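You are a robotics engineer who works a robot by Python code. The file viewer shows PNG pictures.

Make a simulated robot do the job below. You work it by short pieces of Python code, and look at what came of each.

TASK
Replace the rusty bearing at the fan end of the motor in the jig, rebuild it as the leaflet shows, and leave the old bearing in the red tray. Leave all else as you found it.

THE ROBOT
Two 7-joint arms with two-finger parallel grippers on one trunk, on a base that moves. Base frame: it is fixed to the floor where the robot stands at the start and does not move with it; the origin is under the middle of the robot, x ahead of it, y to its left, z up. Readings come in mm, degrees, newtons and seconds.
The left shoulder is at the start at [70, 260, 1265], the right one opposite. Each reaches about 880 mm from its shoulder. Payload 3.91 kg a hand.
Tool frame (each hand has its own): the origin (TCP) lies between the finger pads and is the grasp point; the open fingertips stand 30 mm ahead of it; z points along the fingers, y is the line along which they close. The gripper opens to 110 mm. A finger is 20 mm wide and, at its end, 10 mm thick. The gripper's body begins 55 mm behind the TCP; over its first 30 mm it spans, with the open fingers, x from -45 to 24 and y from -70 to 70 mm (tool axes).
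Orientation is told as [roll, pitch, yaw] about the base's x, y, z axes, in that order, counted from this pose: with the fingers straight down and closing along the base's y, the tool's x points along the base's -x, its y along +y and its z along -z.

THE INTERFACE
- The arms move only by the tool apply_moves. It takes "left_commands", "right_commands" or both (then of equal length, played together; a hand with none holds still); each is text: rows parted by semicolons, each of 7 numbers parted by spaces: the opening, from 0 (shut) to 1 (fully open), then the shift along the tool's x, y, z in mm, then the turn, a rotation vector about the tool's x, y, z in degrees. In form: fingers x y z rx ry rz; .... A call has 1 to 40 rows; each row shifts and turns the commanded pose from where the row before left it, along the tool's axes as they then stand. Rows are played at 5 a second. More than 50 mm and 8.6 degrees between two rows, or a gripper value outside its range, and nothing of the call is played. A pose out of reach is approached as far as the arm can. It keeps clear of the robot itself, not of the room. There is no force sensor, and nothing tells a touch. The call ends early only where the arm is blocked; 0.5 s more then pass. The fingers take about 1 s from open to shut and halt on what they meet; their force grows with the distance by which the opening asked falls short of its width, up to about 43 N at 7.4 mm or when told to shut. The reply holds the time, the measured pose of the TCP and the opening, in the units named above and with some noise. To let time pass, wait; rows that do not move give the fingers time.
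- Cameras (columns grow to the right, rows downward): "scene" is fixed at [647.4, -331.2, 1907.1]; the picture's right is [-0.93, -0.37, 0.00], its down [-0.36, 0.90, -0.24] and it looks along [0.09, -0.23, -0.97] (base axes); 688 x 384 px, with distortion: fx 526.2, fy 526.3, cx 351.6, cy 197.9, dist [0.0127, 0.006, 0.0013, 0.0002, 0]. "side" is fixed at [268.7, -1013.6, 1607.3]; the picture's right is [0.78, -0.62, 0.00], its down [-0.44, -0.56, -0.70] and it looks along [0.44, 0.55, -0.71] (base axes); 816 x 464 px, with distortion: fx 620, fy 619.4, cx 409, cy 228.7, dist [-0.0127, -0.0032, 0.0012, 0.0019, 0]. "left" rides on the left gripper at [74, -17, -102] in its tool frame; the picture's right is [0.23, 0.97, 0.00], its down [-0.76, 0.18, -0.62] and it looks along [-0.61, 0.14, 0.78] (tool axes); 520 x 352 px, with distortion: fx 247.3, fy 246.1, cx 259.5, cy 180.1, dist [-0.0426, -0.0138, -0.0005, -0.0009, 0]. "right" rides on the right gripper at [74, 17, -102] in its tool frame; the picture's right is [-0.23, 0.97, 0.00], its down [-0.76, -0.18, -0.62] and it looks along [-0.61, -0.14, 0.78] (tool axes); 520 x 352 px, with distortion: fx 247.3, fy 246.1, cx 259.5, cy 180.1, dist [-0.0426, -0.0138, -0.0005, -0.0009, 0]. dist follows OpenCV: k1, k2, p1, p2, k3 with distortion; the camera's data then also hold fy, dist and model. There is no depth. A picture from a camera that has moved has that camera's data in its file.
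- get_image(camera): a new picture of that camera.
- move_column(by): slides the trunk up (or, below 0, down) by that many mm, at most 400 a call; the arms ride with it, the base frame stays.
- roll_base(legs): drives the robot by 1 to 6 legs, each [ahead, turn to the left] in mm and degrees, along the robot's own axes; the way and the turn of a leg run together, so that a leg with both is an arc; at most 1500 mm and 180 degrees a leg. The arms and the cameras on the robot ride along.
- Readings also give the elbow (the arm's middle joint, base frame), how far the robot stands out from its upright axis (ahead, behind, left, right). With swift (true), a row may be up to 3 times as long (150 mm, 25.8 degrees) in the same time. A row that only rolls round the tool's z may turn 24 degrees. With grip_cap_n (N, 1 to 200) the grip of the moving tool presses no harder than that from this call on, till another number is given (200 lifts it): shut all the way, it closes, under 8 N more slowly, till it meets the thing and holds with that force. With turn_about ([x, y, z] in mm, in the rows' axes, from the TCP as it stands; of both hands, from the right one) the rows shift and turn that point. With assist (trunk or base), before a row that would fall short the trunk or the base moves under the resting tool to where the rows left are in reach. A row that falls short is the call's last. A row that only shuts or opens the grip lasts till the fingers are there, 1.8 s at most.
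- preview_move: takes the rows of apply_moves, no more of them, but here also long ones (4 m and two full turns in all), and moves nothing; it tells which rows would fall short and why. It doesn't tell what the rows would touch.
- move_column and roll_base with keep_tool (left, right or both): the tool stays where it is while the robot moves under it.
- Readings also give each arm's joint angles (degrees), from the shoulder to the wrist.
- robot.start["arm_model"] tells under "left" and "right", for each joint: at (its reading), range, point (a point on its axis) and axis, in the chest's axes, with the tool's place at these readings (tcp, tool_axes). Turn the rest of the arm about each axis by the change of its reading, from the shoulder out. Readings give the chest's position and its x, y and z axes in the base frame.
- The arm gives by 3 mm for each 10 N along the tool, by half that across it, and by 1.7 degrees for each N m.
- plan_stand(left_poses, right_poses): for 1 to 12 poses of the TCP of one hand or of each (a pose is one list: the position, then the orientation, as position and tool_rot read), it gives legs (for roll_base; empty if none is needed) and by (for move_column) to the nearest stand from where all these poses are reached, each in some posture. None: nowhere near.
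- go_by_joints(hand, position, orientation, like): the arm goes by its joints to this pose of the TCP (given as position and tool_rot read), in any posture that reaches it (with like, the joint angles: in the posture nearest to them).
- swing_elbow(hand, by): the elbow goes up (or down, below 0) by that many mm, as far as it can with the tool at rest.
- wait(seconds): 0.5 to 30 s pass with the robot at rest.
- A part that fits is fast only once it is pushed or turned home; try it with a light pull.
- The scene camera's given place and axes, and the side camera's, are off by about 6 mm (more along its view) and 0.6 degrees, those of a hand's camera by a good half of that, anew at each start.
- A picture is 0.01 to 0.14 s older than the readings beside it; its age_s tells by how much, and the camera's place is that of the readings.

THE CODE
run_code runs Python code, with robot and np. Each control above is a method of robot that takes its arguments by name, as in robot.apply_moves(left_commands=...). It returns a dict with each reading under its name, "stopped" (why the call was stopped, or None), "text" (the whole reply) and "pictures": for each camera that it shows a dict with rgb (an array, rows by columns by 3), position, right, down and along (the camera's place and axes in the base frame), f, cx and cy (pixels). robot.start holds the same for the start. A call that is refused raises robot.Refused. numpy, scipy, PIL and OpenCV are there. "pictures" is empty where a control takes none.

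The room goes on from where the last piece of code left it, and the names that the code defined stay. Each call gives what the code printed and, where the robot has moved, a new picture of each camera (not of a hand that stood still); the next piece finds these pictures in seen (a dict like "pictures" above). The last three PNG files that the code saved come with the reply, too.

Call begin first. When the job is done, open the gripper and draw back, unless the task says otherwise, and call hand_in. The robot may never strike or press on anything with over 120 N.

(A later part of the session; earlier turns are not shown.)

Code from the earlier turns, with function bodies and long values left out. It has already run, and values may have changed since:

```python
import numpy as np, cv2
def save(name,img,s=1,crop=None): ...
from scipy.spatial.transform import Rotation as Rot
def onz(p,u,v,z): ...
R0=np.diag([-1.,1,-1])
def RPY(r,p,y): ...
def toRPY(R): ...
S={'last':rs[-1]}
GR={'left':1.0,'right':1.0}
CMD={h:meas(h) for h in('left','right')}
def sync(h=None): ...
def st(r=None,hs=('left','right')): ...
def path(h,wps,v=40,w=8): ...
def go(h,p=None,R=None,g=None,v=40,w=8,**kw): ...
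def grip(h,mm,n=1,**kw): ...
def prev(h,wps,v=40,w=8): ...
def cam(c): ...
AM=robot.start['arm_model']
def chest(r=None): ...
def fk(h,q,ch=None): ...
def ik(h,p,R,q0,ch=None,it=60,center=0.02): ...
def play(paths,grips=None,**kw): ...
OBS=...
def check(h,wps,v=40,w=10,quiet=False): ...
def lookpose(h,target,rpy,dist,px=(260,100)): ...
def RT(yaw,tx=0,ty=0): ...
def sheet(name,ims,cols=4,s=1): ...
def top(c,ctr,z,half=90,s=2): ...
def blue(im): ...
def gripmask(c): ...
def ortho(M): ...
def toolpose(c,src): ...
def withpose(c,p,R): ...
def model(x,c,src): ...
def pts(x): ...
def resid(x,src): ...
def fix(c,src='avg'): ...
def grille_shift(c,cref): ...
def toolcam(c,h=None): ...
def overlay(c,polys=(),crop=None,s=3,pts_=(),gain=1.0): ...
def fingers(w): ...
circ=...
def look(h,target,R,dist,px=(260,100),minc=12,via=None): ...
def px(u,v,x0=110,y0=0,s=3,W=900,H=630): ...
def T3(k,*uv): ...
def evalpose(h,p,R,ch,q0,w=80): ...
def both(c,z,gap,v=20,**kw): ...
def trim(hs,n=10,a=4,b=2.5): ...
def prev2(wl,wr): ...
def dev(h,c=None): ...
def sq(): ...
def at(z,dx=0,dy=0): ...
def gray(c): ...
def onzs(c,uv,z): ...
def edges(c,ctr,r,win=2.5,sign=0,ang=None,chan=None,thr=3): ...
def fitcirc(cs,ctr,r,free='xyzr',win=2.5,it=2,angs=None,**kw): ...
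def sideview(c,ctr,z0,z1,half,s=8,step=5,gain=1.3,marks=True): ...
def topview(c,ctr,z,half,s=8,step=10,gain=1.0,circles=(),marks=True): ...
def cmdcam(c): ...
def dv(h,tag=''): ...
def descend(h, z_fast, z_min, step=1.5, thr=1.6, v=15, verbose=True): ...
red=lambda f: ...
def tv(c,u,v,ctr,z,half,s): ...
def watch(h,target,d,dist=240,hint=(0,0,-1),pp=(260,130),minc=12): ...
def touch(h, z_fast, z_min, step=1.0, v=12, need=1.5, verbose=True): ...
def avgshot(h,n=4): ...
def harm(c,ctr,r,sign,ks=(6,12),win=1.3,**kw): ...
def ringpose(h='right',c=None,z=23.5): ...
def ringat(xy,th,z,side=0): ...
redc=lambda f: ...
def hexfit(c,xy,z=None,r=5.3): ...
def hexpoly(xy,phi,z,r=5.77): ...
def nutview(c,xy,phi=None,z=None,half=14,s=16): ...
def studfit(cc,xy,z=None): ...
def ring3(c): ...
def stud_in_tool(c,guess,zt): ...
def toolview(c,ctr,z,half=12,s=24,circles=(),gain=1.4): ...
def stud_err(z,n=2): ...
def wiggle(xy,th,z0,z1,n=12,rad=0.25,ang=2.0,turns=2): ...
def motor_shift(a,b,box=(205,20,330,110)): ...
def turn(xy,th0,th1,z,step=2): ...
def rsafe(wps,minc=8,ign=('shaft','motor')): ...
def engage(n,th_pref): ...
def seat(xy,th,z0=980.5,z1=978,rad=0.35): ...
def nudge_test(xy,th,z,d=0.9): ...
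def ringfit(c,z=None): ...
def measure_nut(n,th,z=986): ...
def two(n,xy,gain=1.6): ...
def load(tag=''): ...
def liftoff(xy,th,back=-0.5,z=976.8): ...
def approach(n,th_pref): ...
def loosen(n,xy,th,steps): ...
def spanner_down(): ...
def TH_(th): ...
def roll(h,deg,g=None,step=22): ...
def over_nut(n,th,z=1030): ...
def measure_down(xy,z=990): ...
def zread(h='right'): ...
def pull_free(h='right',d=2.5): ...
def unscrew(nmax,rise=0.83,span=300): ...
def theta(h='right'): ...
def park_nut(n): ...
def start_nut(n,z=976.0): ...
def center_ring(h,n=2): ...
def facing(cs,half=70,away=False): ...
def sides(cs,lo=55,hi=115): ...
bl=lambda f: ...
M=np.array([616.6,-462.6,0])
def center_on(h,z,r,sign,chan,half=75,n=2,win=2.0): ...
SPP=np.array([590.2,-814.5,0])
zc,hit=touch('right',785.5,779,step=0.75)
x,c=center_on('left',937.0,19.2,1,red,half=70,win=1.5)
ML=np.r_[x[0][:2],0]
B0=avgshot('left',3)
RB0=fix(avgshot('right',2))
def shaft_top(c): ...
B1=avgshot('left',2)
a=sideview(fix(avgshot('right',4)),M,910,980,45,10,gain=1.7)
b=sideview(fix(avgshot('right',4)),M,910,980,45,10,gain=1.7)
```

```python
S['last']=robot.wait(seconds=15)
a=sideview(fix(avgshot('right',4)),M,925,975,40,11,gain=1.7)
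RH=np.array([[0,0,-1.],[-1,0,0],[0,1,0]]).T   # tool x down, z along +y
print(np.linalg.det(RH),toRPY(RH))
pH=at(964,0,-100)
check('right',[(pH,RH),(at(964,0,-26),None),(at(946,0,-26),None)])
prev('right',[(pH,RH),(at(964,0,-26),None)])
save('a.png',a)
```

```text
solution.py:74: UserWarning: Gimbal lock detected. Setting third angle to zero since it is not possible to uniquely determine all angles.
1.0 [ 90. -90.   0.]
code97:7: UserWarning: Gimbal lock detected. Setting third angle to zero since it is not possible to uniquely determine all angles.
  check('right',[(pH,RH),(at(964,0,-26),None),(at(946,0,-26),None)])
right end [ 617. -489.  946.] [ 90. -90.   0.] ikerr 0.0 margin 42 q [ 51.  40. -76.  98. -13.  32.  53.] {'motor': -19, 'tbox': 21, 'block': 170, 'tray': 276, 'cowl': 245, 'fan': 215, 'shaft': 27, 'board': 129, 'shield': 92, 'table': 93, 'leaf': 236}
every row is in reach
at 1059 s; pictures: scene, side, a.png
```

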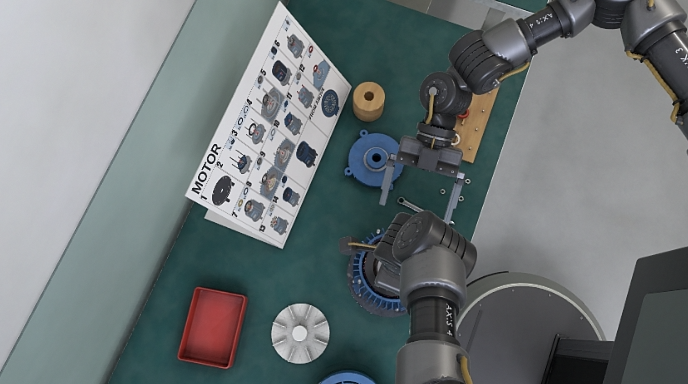

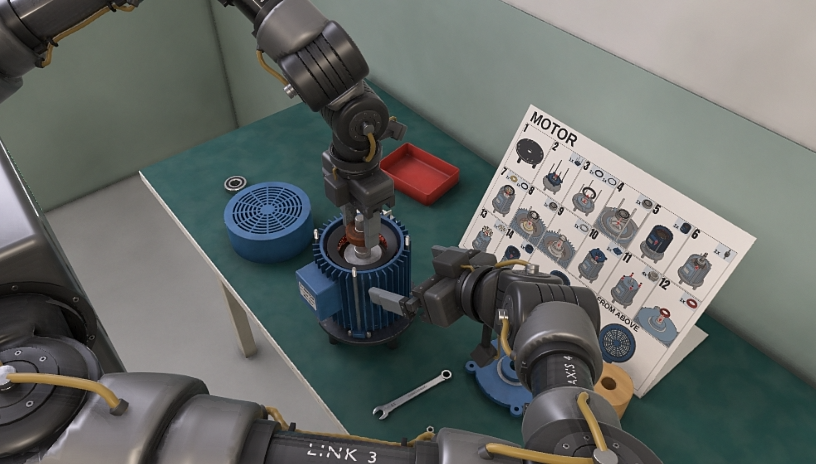

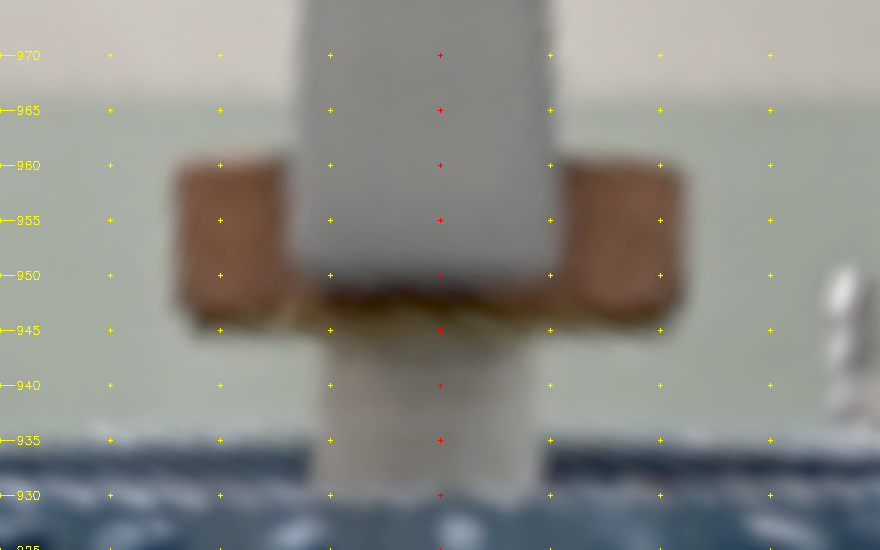

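```python
import inspect
print(CMD,GR,RH)
st()
```

```text
{'left': (array([ 617.49, -461.82,  982.  ]), array([[ 1.00000000e+00,  9.88612624e-17, -1.39598653e-16],
       [ 1.42742493e-16, -1.00000000e+00, -1.37124829e-16],
       [-1.95446697e-16, -6.11875298e-17, -1.00000000e+00]])), 'right': (array([ 621.92366301, -591.79061001,  968.14010311]), array([[ 5.39068471e-17, -9.93549550e-01, -1.13398817e-01],
       [-4.61134729e-01, -1.00622187e-01,  8.81606453e-01],
       [-8.87330131e-01,  5.22921328e-02, -4.58160202e-01]]))} {'left': 0.0, 'right': 1.0} [[ 0. -1.  0.]
 [ 0.  0.  1.]
 [-1.  0.  0.]]
left [617.1, -463.2, 980.8] [0.0, 0.0, -180.0] w 45.8 err [-0.4 -1.4 -1.2] [ 0. -0.  0.] q [115.4, -8.4, -122.8, 91.0, -53.0, 24.7, 10.3]
right [621.5, -593.4, 967.9] [6.8, -62.7, 90.1] w 109.9 err [-0.4 -1.6 -0.2] [0.2 0.1 0.4] q [85.3, 49.7, -105.6, 101.7, -22.4, 35.6, 61.2]
at 1059 s; pictures: none, as the robot has not moved
```

```python
print(OBS)
cr=fix(avgshot('right',4)); cl=fix(avgshot('left',4))
save('a1.png',np.hstack([cr['rgb'],cl['rgb']]),1.6)
save('a2.png',sideview(cr,M,915,1000,50,10))
```

```text
{'motor': ('cyl', 616.4, -462.8, 80, 955), 'tbox': ('cyl', 520, -460, 45, 915), 'block': ('cyl', 798, -821, 35, 805), 'tray': ('cyl', 915, -265, 85, 772), 'cowl': ('cyl', 590, -175, 82, 803), 'fan': ('cyl', 745, -280, 63, 766), 'shaft': ('cyl', 616.8, -463.1, 24, 986), 'board': ('cyl', 575, -850, 75, 758), 'shield': ('cyl', 735, -700, 80, 772)}
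at 1060 s; pictures: scene, side, a1.png, a2.png
```

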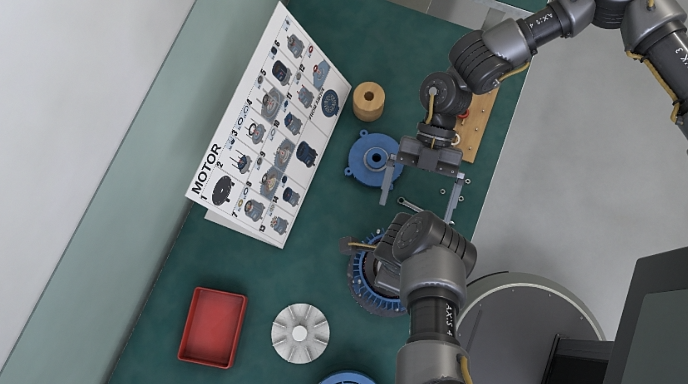

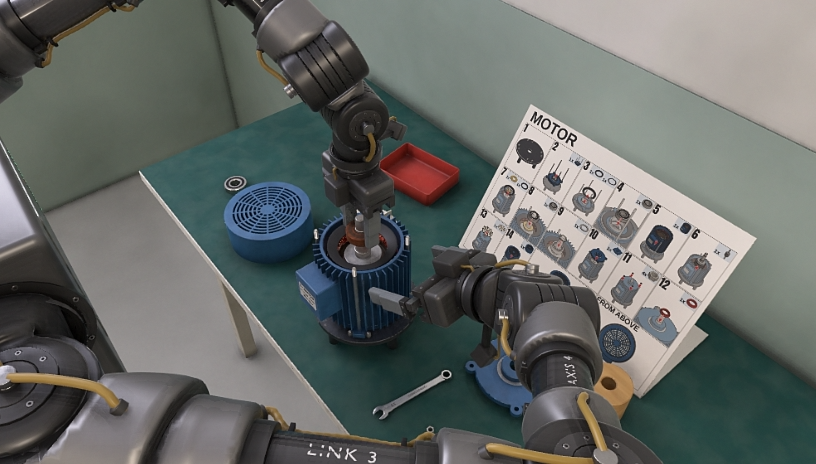

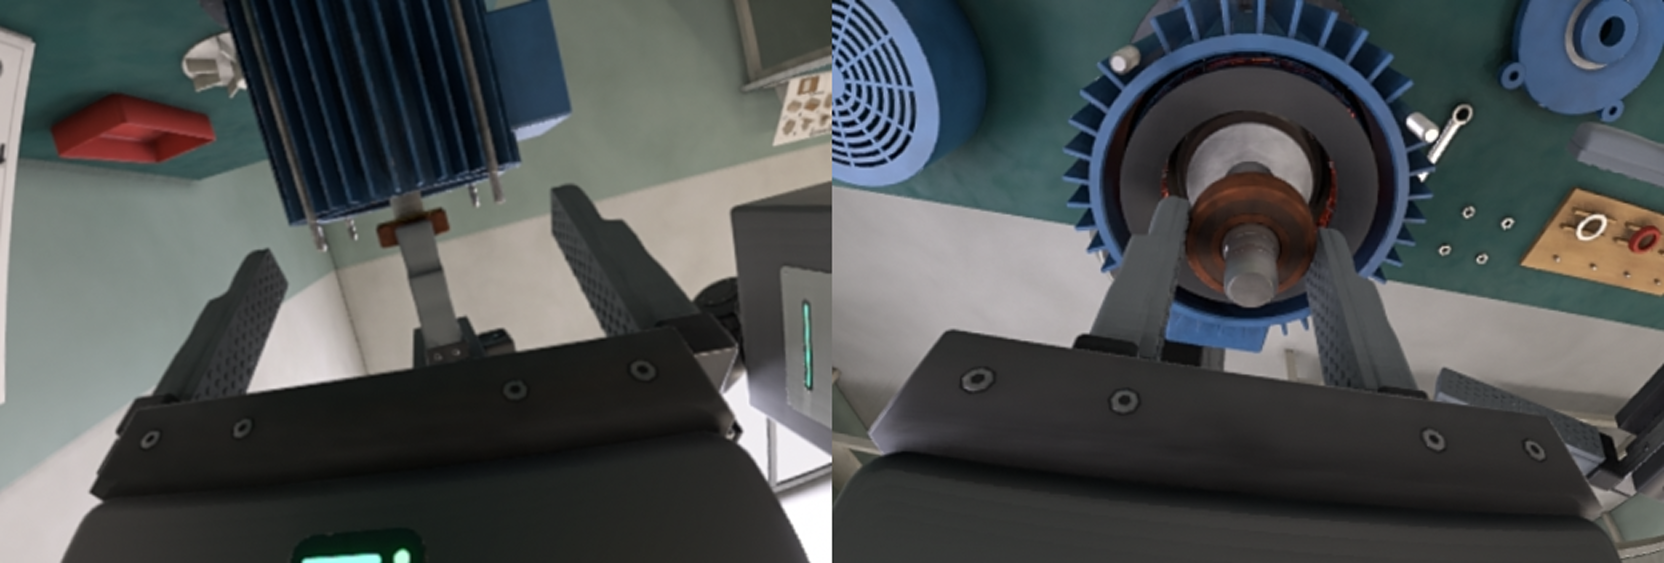

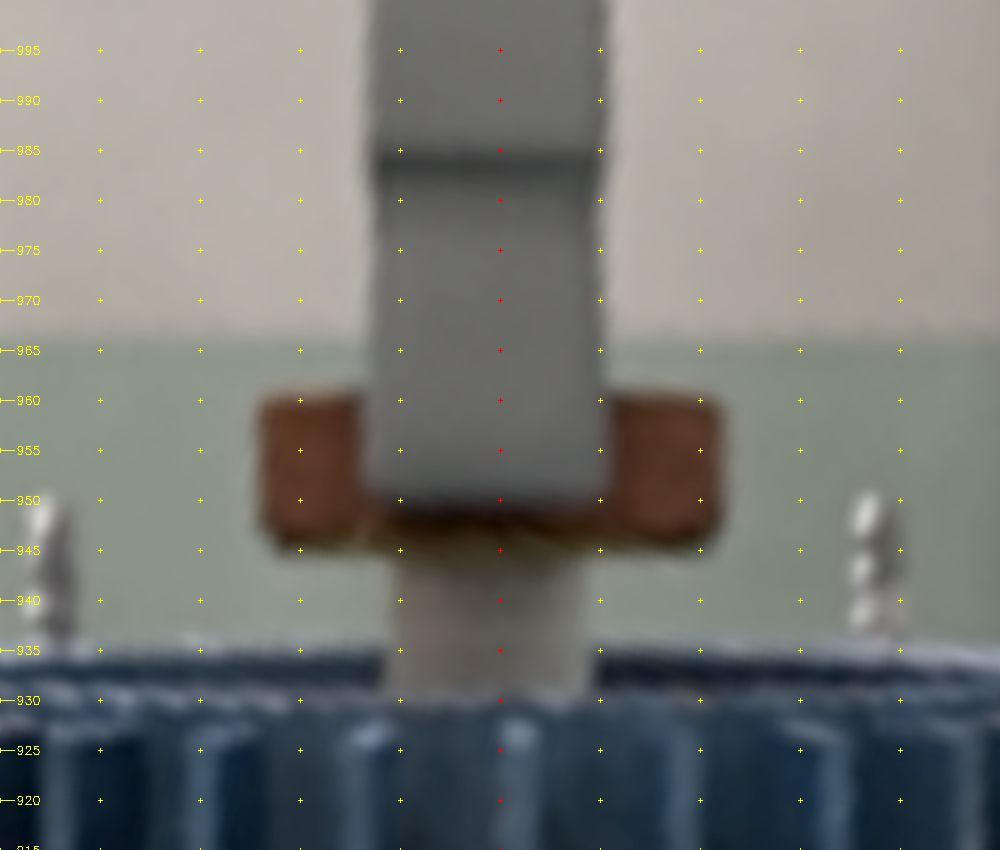

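```python
go('left',np.r_[ML[:2],997],None,v=4);dv('left')
c1=fix(avgshot('right',3))
go('left',np.r_[ML[:2],1012],None,v=4);dv('left')
watch('right',at(975),[0,1,0.0],235)
c2=fix(avgshot('right',4))
save('b1.png',np.hstack([sideview(c1,M,935,1005,35,10,gain=1.6),sideview(c2,M,935,1005,35,10,gain=1.6)]))
st()
```

```text
cmd [ 617.5 -461.8  997. ] dev [-1.1 -1.2 -1.3] [ 0.1  0.  -0. ] w 45.8
 cmd [ 617.5 -461.8 1012. ] dev [-1.7 -1.6 -1.6] [0. 0. 0.] w 45.8
left [615.6, -462.2, 1011.2] [0.0, 0.0, -180.0] w 45.8 err [-1.9 -0.4 -0.8] [ 0. -0.  0.] q [118.5, -7.7, -121.0, 91.2, -54.5, 27.7, 9.9]
right [621.8, -572.8, 996.6] [6.5, -63.9, 90.2] w 109.9 err [-0.1 -0.6  1. ] [ 0.2 -0.   0.2] q [86.3, 48.8, -102.8, 103.9, -22.6, 34.1, 65.0]
at 1064 s; pictures: scene, right, left, side, b1.png
```

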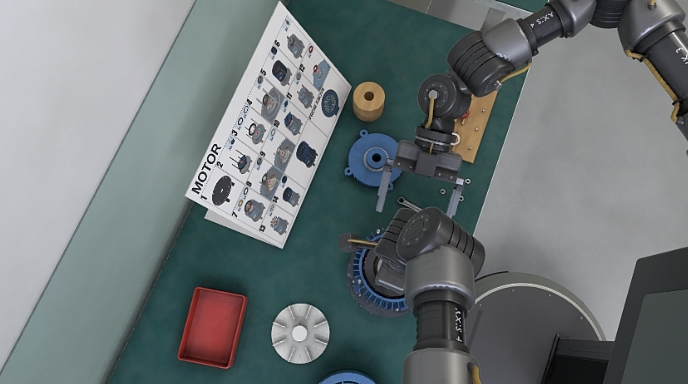

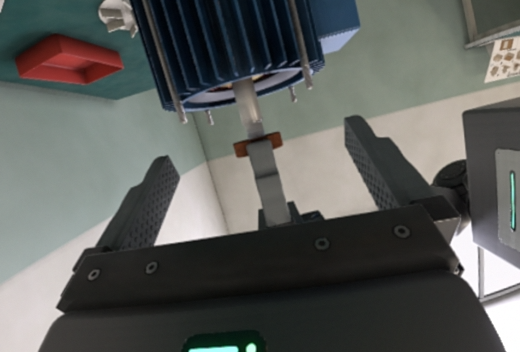

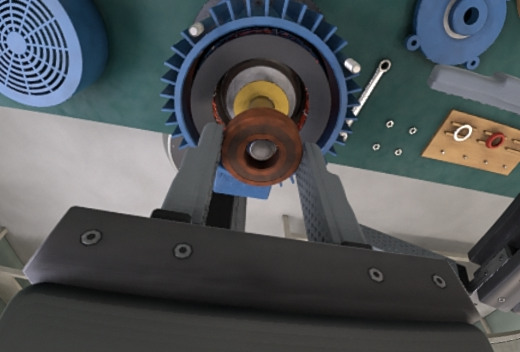

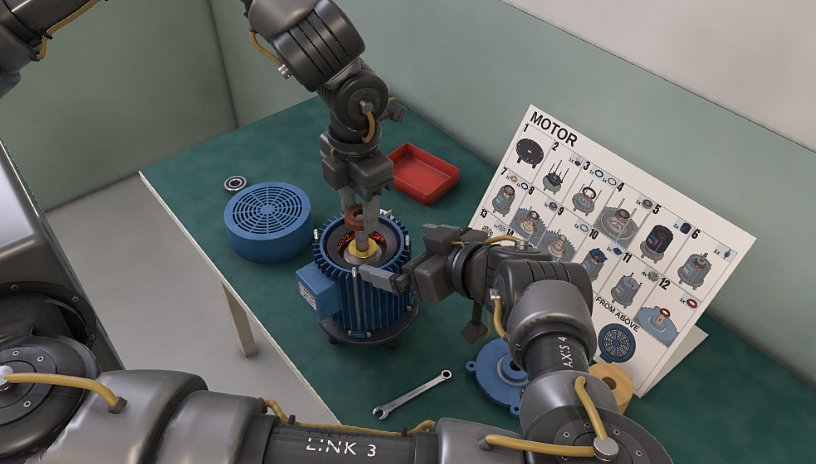

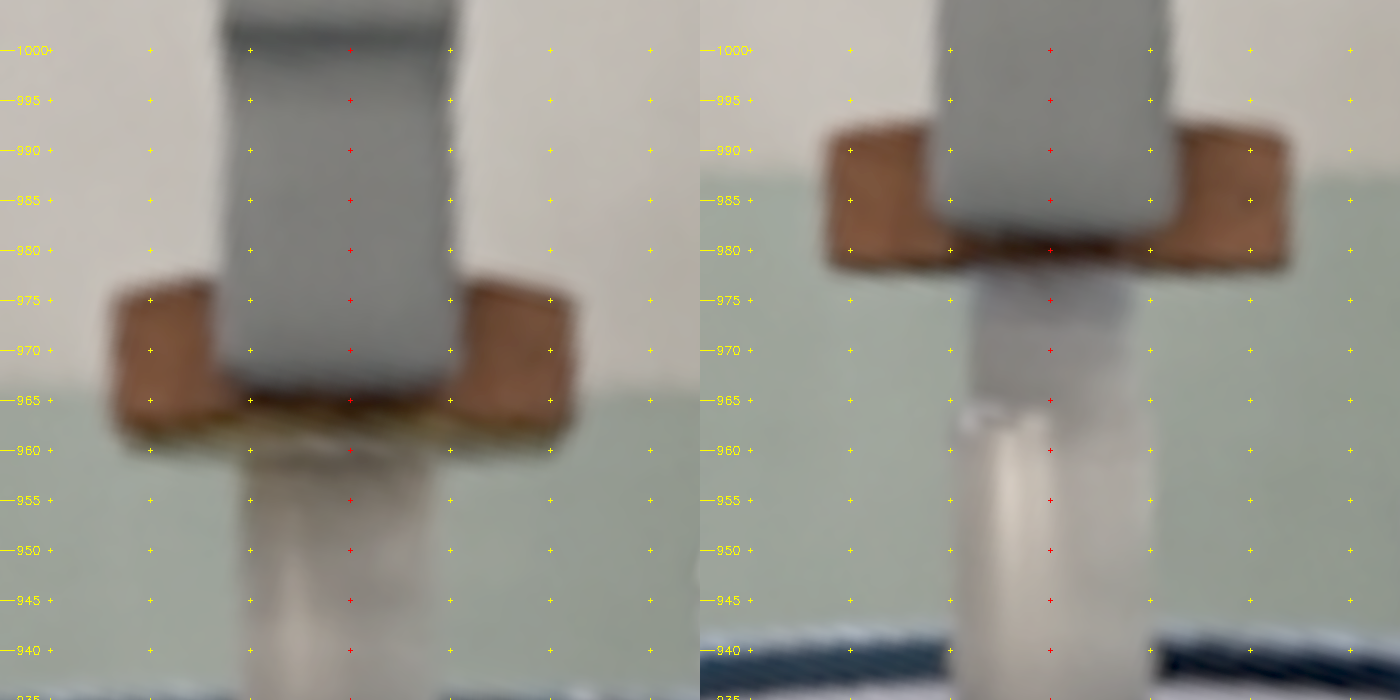

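```python
go('left',np.r_[ML[:2],1030],None,v=6);dv('left')
c2=fix(avgshot('right',4))
go('left',np.r_[ML[:2]+[0,45],1075],None,v=20)
cl=fix(avgshot('left',4))
ok=watch('right',at(925),[0,0.8,-0.6],215)
cr=fix(avgshot('right',4))
yel=lambda a:(a[...,0]+a[...,1])/2-a[...,2]
for z in (921,922.5,924):
    print(z,fitcirc(cr,at(z),21.5,'xyr',sign=-1,chan=yel),fitcirc(cl,at(z),21.5,'xyr',sign=-1,chan=yel))
print(fitcirc([cr,cl],at(922.5),21.5,'xyzr',sign=-1,chan=yel))
save('b2.png',np.hstack([topview(cr,M,922.5,45,8,circles=(21.5,10)),topview(cl,M,922.5,45,8,circles=(21.5,10))]))
save('b3.png',sideview(c2,M,955,1025,35,10,gain=1.6))
```

```text
cmd [ 617.5 -461.8 1030. ] dev [-1.1 -0.5 -1. ] [0.1 0.  0.1] w 45.8
watch skipped (np.float64(5.454271637384494e-13), 24.527240628337104, {'motor': 5, 'tbox': 61, 'block': 231, 'tray': 312, 'cowl': 302, 'fan': 258, 'shaft': 44, 'board': 218, 'shield': 194, 'table': 221, 'leaf': 252})
921 (array([ 617.17, -457.91,  921.  ,   22.81]), 0.11, 7) (array([ 616.5 , -464.26,  921.  ,   21.99]), 0.1, 50)
922.5 (array([ 617.11, -460.55,  922.5 ,   21.92]), 0.17, 15) (array([ 616.94, -463.9 ,  922.5 ,   21.86]), 0.1, 50)
924 (array([ 617.74, -461.58,  924.  ,   21.16]), 0.15, 15) (array([ 617.38, -463.53,  924.  ,   21.73]), 0.14, 50)
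(array([ 617.11, -463.74,  923.1 ,   21.79]), 0.11, 66)
at 1068 s; pictures: scene, left, side, b2.png, b3.png
```

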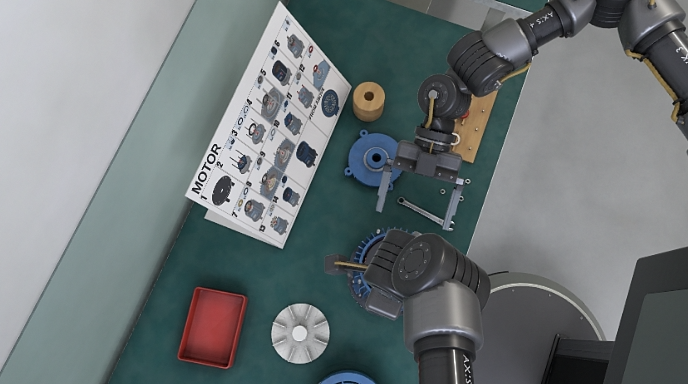

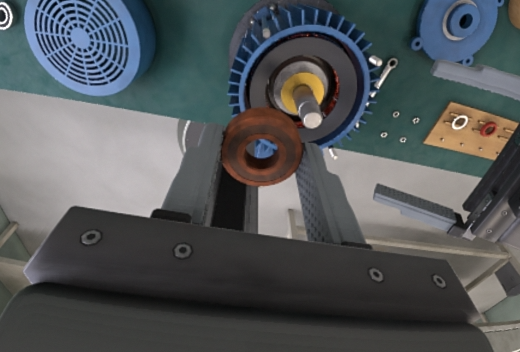

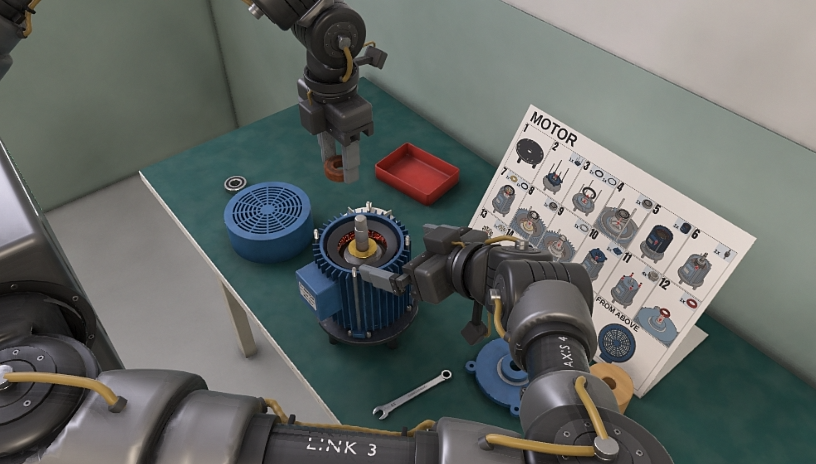

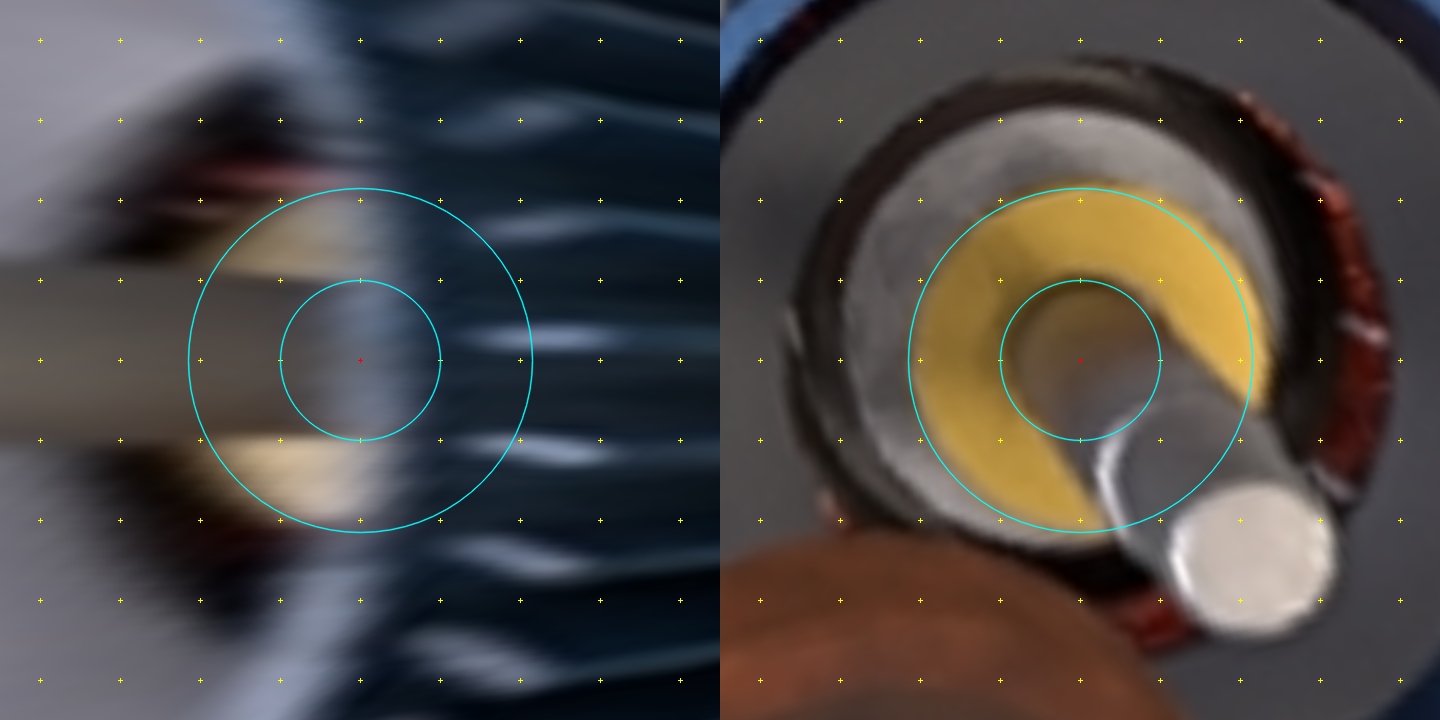

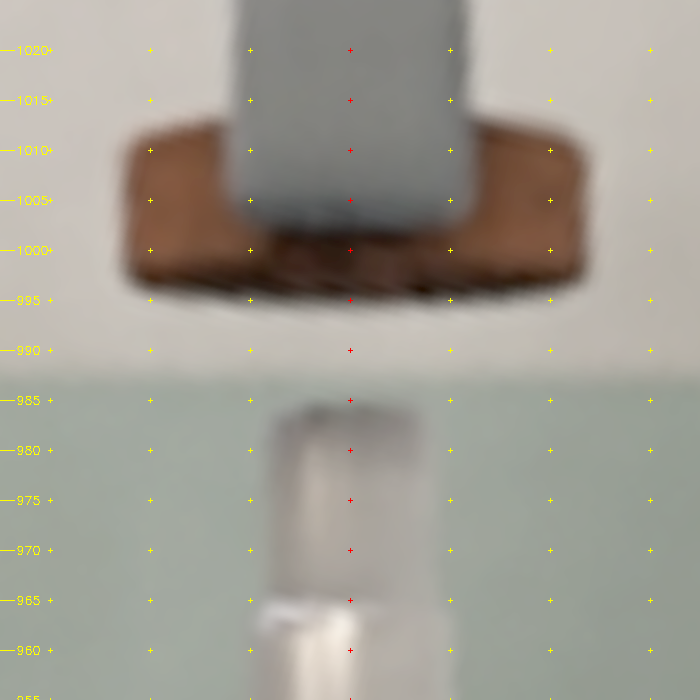

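```python
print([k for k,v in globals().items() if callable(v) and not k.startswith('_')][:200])
sc=cam('scene')
for u,v in [(197,287),(246,295),(231,369),(178,358)]: print(onz(sc,u,v,770))
print(S['last']['text'])
for x in (860,880,900,915):
    for t in (0,5,10,15):
        R=RPY(0,-t,0)@RPY(0,0,180)@R0.T@R0 if False else Rot.from_euler('y',-t,degrees=True).as_matrix()@TH_(0)
        a=check('left',[(np.array([x,-240,900.]),R),(np.array([x,-240,778.]),R)],quiet=True);print(x,t,R[:,2].round(2),round(a[0],1),round(a[1]))
```

```text
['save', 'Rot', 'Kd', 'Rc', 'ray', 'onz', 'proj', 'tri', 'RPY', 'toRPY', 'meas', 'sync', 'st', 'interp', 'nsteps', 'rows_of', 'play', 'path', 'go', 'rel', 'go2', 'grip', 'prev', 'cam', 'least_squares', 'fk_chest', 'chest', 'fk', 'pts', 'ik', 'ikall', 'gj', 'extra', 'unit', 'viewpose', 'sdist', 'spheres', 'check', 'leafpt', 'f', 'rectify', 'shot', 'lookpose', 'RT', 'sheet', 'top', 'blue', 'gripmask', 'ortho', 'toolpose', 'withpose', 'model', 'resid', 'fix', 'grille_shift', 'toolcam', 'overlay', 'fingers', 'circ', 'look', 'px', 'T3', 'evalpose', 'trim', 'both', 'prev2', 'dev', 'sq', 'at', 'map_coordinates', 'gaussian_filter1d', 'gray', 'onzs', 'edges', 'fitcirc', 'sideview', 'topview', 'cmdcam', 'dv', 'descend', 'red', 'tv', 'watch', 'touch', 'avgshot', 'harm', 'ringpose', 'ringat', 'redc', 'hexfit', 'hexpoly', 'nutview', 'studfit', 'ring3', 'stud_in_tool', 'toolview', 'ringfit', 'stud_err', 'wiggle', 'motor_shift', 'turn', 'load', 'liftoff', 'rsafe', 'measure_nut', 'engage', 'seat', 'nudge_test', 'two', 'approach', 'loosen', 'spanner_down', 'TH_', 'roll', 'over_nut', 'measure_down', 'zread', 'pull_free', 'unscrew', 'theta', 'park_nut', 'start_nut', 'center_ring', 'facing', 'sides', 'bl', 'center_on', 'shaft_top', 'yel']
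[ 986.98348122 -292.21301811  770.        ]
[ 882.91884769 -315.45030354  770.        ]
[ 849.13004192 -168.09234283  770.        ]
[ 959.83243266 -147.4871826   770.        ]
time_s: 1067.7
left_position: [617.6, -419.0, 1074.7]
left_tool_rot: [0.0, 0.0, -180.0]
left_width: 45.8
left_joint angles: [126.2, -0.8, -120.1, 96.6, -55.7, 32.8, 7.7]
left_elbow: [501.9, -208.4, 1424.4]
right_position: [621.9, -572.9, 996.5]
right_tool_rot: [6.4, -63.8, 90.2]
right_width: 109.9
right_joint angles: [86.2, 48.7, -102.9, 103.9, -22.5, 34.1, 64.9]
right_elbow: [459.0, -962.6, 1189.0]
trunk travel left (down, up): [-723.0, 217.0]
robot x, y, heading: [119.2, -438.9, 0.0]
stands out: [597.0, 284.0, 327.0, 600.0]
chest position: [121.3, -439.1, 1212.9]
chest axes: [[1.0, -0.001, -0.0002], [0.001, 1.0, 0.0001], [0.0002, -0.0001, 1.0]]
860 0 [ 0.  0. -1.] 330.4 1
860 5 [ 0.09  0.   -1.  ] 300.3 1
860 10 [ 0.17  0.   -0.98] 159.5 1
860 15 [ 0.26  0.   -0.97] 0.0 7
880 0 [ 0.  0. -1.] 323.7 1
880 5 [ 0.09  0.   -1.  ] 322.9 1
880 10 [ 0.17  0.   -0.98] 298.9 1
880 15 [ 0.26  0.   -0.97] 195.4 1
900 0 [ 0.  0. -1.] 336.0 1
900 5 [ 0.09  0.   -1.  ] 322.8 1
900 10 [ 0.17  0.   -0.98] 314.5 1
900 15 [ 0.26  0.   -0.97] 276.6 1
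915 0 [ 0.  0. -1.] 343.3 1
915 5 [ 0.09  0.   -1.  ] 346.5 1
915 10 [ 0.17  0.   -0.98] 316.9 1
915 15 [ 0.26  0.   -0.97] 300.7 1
at 1068 s; pictures: none, as the robot has not moved
```

```python
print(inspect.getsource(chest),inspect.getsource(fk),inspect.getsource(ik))
for x in (890,905):
  for t in (0,5,10,15,20):
    R=Rot.from_euler('y',-t,degrees=True).as_matrix()@TH_(0)
    P=[list(map(float,np.r_[x,-232,z,toRPY(R)])) for z in (778,860)]
    r=robot.plan_stand(left_poses=P);print(x,t,r['text'].replace('\n',' | ')[:200])
```

```text
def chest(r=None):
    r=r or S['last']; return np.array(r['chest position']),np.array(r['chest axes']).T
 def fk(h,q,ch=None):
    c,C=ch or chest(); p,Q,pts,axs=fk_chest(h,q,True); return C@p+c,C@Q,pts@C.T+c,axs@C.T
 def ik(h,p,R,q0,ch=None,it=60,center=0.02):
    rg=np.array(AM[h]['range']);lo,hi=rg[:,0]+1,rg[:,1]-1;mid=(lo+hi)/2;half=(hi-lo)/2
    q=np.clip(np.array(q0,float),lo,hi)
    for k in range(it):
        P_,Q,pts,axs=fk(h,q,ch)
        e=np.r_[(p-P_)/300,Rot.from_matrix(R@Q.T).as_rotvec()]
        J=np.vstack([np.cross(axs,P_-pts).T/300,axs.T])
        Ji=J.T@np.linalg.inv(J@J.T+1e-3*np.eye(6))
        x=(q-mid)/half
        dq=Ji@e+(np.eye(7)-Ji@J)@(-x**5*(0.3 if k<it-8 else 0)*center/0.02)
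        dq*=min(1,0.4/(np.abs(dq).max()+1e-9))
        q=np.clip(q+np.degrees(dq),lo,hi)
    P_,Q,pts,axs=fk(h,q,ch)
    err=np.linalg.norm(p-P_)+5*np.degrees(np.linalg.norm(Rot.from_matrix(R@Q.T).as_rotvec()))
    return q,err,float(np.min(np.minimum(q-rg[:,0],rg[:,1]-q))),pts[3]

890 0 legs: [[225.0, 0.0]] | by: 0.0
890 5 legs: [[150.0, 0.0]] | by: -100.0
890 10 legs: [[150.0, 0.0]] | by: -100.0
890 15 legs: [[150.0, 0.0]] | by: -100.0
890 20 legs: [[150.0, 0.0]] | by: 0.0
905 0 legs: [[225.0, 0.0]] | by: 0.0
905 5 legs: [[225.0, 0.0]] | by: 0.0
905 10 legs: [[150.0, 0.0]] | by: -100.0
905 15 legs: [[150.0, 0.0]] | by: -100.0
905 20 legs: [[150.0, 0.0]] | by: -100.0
at 1068 s; pictures: scene, side
```

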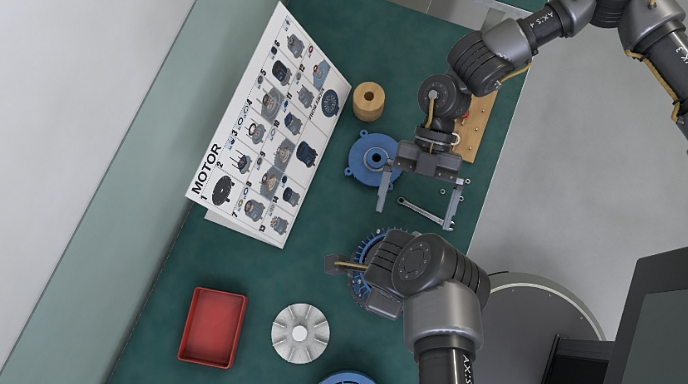

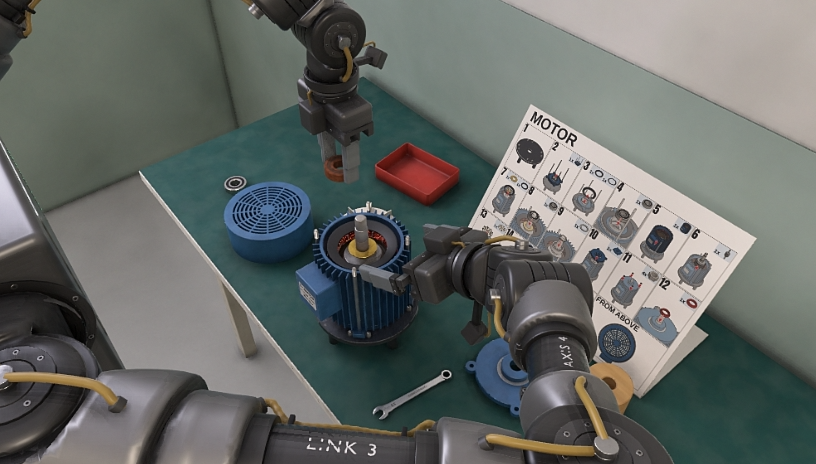

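```python
c0,C0=chest();q0=S['last']['left_joint angles']
for dz in (0,-100,-150,-200,-250):
  for dx in (0,50,100):
    o=[]
    for t in (0,5,10,15,20,25,30):
        R=Rot.from_euler('y',-t,degrees=True).as_matrix()@TH_(0);ch=(c0+[dx,0,dz],C0)
        q=np.array(q0);good=True
        for p in np.linspace([620,-400,1075],[905,-232,900],6).tolist()+[[905,-232,840],[905,-232,778]]:
            q,e,m,el=ik('left',np.array(p),R,q,ch,it=30)
        o.append((t,round(e),round(m),round(q[3])))
    print(dz,dx,o)
print(AM['left']['range']); print([onz(sc,u,v,740).round() for u,v in [(477,245),(520,120)]])
```

```text
0 0 [(0, 337, 1, 26), (5, 325, 1, 26), (10, 316, 1, 3), (15, 281, 1, 3), (20, 259, 1, 3), (25, 117, 1, 12), (30, 0, 17, 19)]
0 50 [(0, 284, 1, 22), (5, 263, 1, 12), (10, 98, 1, 15), (15, 0, 17, 19), (20, 0, 27, 29), (25, 0, 33, 42), (30, 0, 38, 50)]
0 100 [(0, 0, 2, 23), (5, 0, 21, 25), (10, 0, 20, 39), (15, 0, 23, 49), (20, 0, 26, 57), (25, 0, 29, 63), (30, 0, 34, 68)]
-100 0 [(0, 324, 1, 26), (5, 295, 1, 26), (10, 302, 1, 6), (15, 159, 1, 15), (20, 0, 7, 19), (25, 0, 20, 22), (30, 0, 29, 38)]
-100 50 [(0, 213, 1, 20), (5, 57, 1, 22), (10, 0, 21, 25), (15, 0, 18, 35), (20, 0, 20, 47), (25, 0, 23, 56), (30, 0, 26, 62)]
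-100 100 [(0, 0, 14, 34), (5, 0, 14, 46), (10, 0, 16, 56), (15, 0, 18, 63), (20, 0, 20, 69), (25, 0, 21, 75), (30, 0, 23, 79)]
-150 0 [(0, 321, 1, 27), (5, 332, 1, 3), (10, 246, 1, 15), (15, 93, 1, 18), (20, 0, 17, 22), (25, 0, 22, 30), (30, 0, 25, 43)]
-150 50 [(0, 181, 1, 24), (5, 15, 1, 26), (10, 0, 17, 29), (15, 0, 16, 42), (20, 0, 18, 52), (25, 0, 20, 60), (30, 0, 22, 66)]
-150 100 [(0, 0, 12, 40), (5, 0, 13, 51), (10, 0, 15, 60), (15, 0, 17, 67), (20, 0, 18, 73), (25, 0, 20, 78), (30, 0, 21, 83)]
-200 0 [(0, 346, 1, 3), (5, 318, 1, 5), (10, 225, 1, 18), (15, 72, 1, 20), (20, 0, 19, 24), (25, 0, 19, 33), (30, 0, 21, 45)]
-200 50 [(0, 178, 1, 27), (5, 14, 1, 29), (10, 0, 15, 33), (15, 0, 14, 45), (20, 0, 16, 55), (25, 0, 18, 62), (30, 0, 20, 69)]
-200 100 [(0, 0, 12, 44), (5, 0, 13, 54), (10, 0, 14, 63), (15, 0, 16, 69), (20, 0, 17, 75), (25, 0, 18, 81), (30, 0, 19, 85)]
-250 0 [(0, 350, 1, 8), (5, 312, 1, 11), (10, 232, 1, 21), (15, 90, 1, 22), (20, 0, 15, 25), (25, 0, 17, 34), (30, 0, 19, 46)]
-250 50 [(0, 199, 1, 30), (5, 50, 1, 30), (10, 0, 14, 34), (15, 0, 13, 45), (20, 0, 15, 55), (25, 0, 17, 63), (30, 0, 18, 69)]
-250 100 [(0, 0, 12, 45), (5, 0, 12, 55), (10, 0, 13, 63), (15, 0, 15, 70), (20, 0, 16, 76), (25, 0, 17, 81), (30, 0, 18, 86)]
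[[-66.0, 170.0], [-23.0, 147.0], [-147.0, 147.0], [2.0, 144.0], [-84.0, 84.0], [-115.0, 115.0], [-172.0, 172.0]]
[array([ 456., -606.,  740.]), array([ 456., -928.,  740.])]
at 1068 s; pictures: none, as the robot has not moved
```

```python
def column(by,keep=None):
    z0=chest()[0][2]
    r=robot.move_column(by=by,**({'keep_tool':keep} if keep else {}));S['last']=r
    if r['stopped']: print('STOPPED',r['stopped'])
    sync();st();print(r['chest position'])
def TY(t,th=0): return Rot.from_euler('y',-t,degrees=True).as_matrix()@TH_(th)
wps=[(CMD['right'][0]+[0,-60,30],None),(np.array([560,-700,1130.]),None)]
check('right',wps);rsafe(wps);play({'right':path('right',wps,v=35)})
wps=[(np.array([640,-330,1110.]),None)];check('left',wps);play({'left':path('left',wps,v=30)})
column(-150)
wps=[(np.array([760,-250,930.]),TY(22)),(np.array([895,-232,860.]),None)]
check('left',wps);prev('left',wps+[(np.array([904,-232,772.]),None)])
```

```text
right end [ 560. -700. 1130.] [  7. -64.  90.] ikerr 0.0 margin 30 q [ 87.  70. -76. 114. -48.  49.  66.] {'motor': 56, 'tbox': 116, 'block': 212, 'tray': 370, 'cowl': 373, 'fan': 324, 'shaft': 96, 'board': 201, 'shield': 188, 'table': 216, 'leaf': 267}
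left end [ 640. -330. 1110.] [  0.   0. 180.] ikerr 0.0 margin 17 q [ 127.   12. -117.   98.  -67.   33.   -6.] {'motor': 100, 'tbox': 159, 'block': 489, 'tray': 360, 'cowl': 281, 'fan': 303, 'shaft': 81, 'board': 481, 'shield': 372, 'table': 316, 'leaf': 328}
left [640.0, -331.0, 962.4] [0.0, 0.0, -180.0] w 45.8 err [0. 0. 0.] [0. 0. 0.] q [131.3, 9.4, -125.0, 99.5, -56.8, 35.9, -2.0]
right [560.2, -699.2, 981.2] [6.4, -63.8, 90.1] w 109.9 err [0. 0. 0.] [0. 0. 0.] q [104.2, 70.5, -99.3, 114.0, -36.4, 50.5, 68.9]
[121.9, -438.1, 1064.6]
left end [ 895. -232.  860.] [  0.  22. 180.] ikerr 0.0 margin 16 q [  99.    7. -111.   36.  -66.   10.  -56.] {'motor': 54, 'tbox': 134, 'block': 473, 'tray': 58, 'cowl': 134, 'fan': 103, 'shaft': 66, 'board': 473, 'shield': 338, 'table': 91, 'leaf': 147}
every row is in reach
at 1074 s; pictures: scene, right, left, side
```

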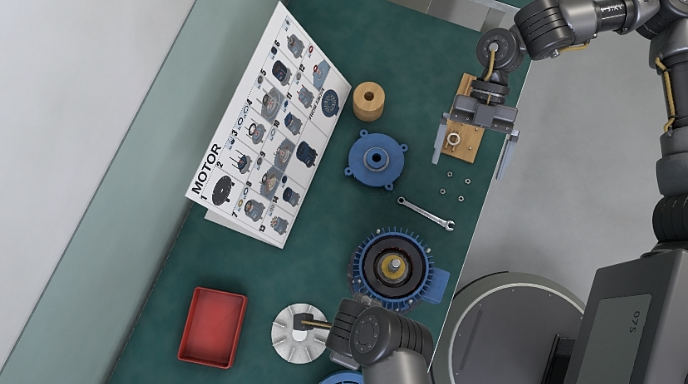

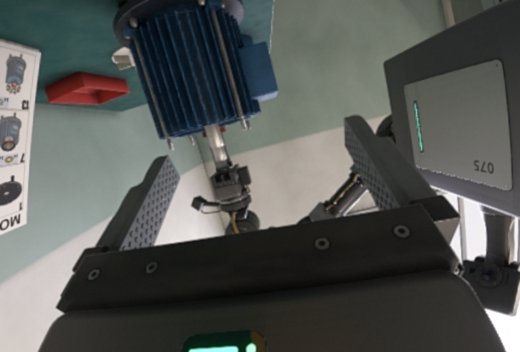

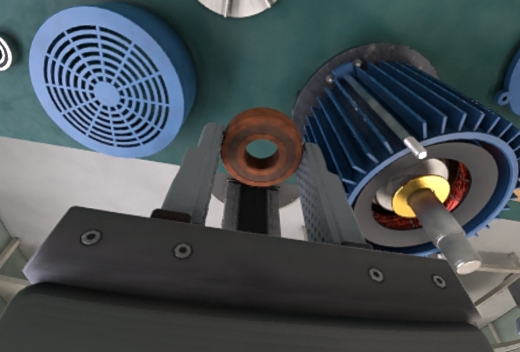

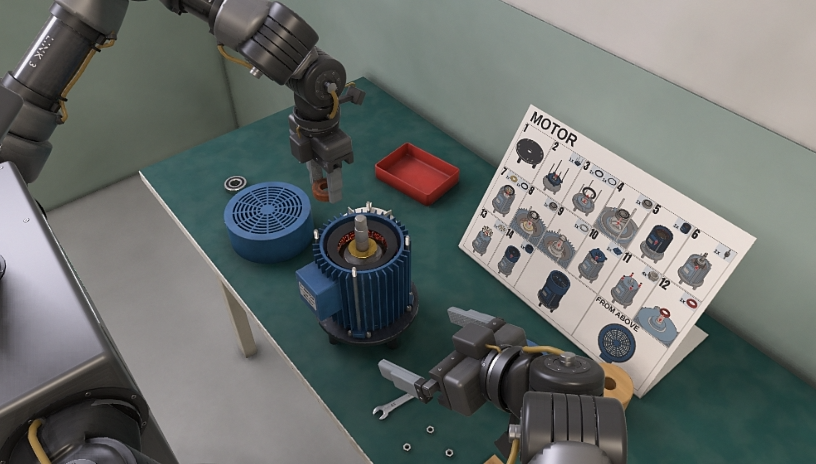

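```python
OLD0=avgshot('left',4)   # old bearing in hand, reference
print('old in hand',fitcirc(toolcam(OLD0),[0,0,19.3],23.5,'xyz',sign=-1,chan=red,angs=[np.r_[-55:56:4]]))
play({'left':path('left',wps,v=30)})
go('left',[897,-232,815],None,v=12)
c=fix(avgshot('left',3));st()
save('c1.png',topview(c,[920,-231],770,100,5))
```

```text
old in hand (array([ 0.56,  0.43, 19.26, 23.5 ]), 0.2, 23)
left [893.7, -232.2, 813.7] [-0.2, 22.0, 179.9] w 45.8 err [-3.3 -0.2 -1.3] [ 0.2 -0.  -0. ] q [98.8, 6.3, -127.8, 43.1, -52.2, 17.0, -42.8]
right [560.3, -699.7, 980.4] [6.6, -63.8, 90.1] w 109.9 err [ 0.1 -0.5 -0.8] [-0.   0.1  0.2] q [104.0, 70.5, -99.4, 114.2, -36.3, 50.4, 68.8]
at 1079 s; pictures: scene, left, side, c1.png
```

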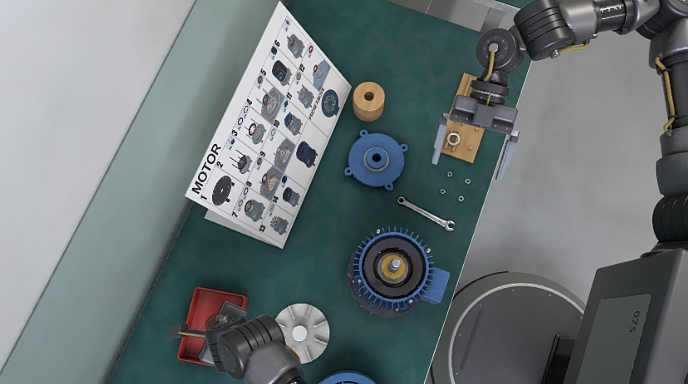

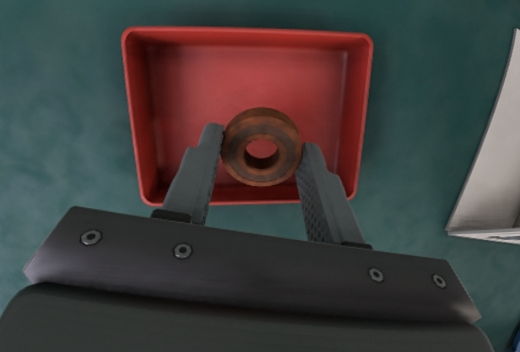

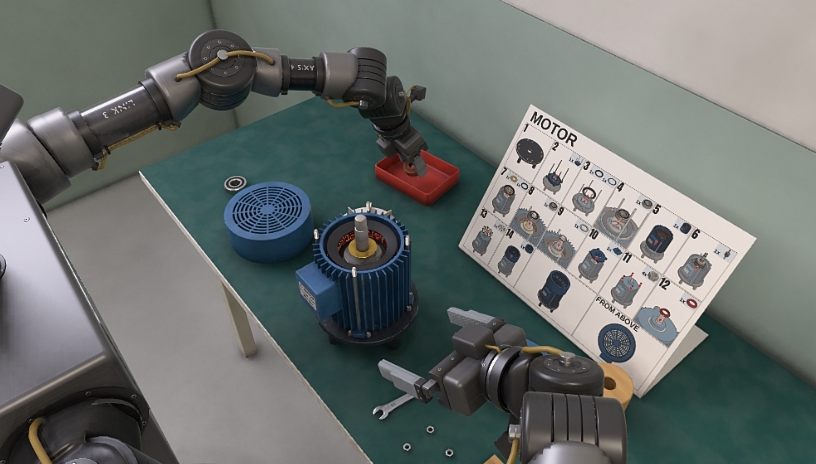

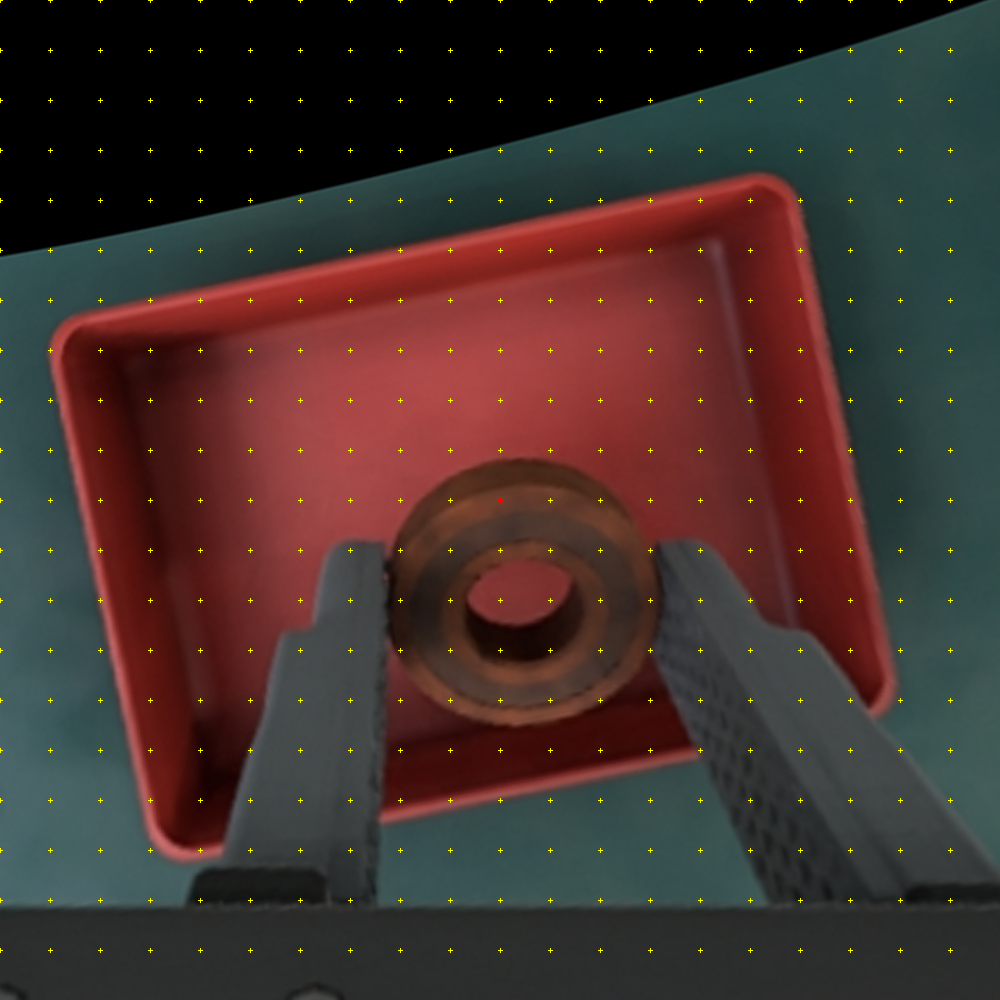

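```python
go('left',[903,-227,810],None,v=10)
zc,hit=touch('left',790,778,step=1.0,v=8)
print(zc,hit);dv('left')
c=avgshot('left',2);save('c2.png',np.hstack([OLD0['rgb'],c['rgb']]),1.5)
```

```text
touch [(790.0, 788.1), (789.0, 787.6), (788.0, 787.0), (787.0, 787.0), (786.0, 785.0), (785.0, 784.1), (784.0, 782.7), (783.0, 782.8), (782.0, 782.8)] True
784.5 True
 cmd [ 903. -227.  782.] dev [-2.7 -0.   0.8] [ 0.2 -0.1  0. ] w 45.8
at 1085 s; pictures: scene, left, side, c2.png
```

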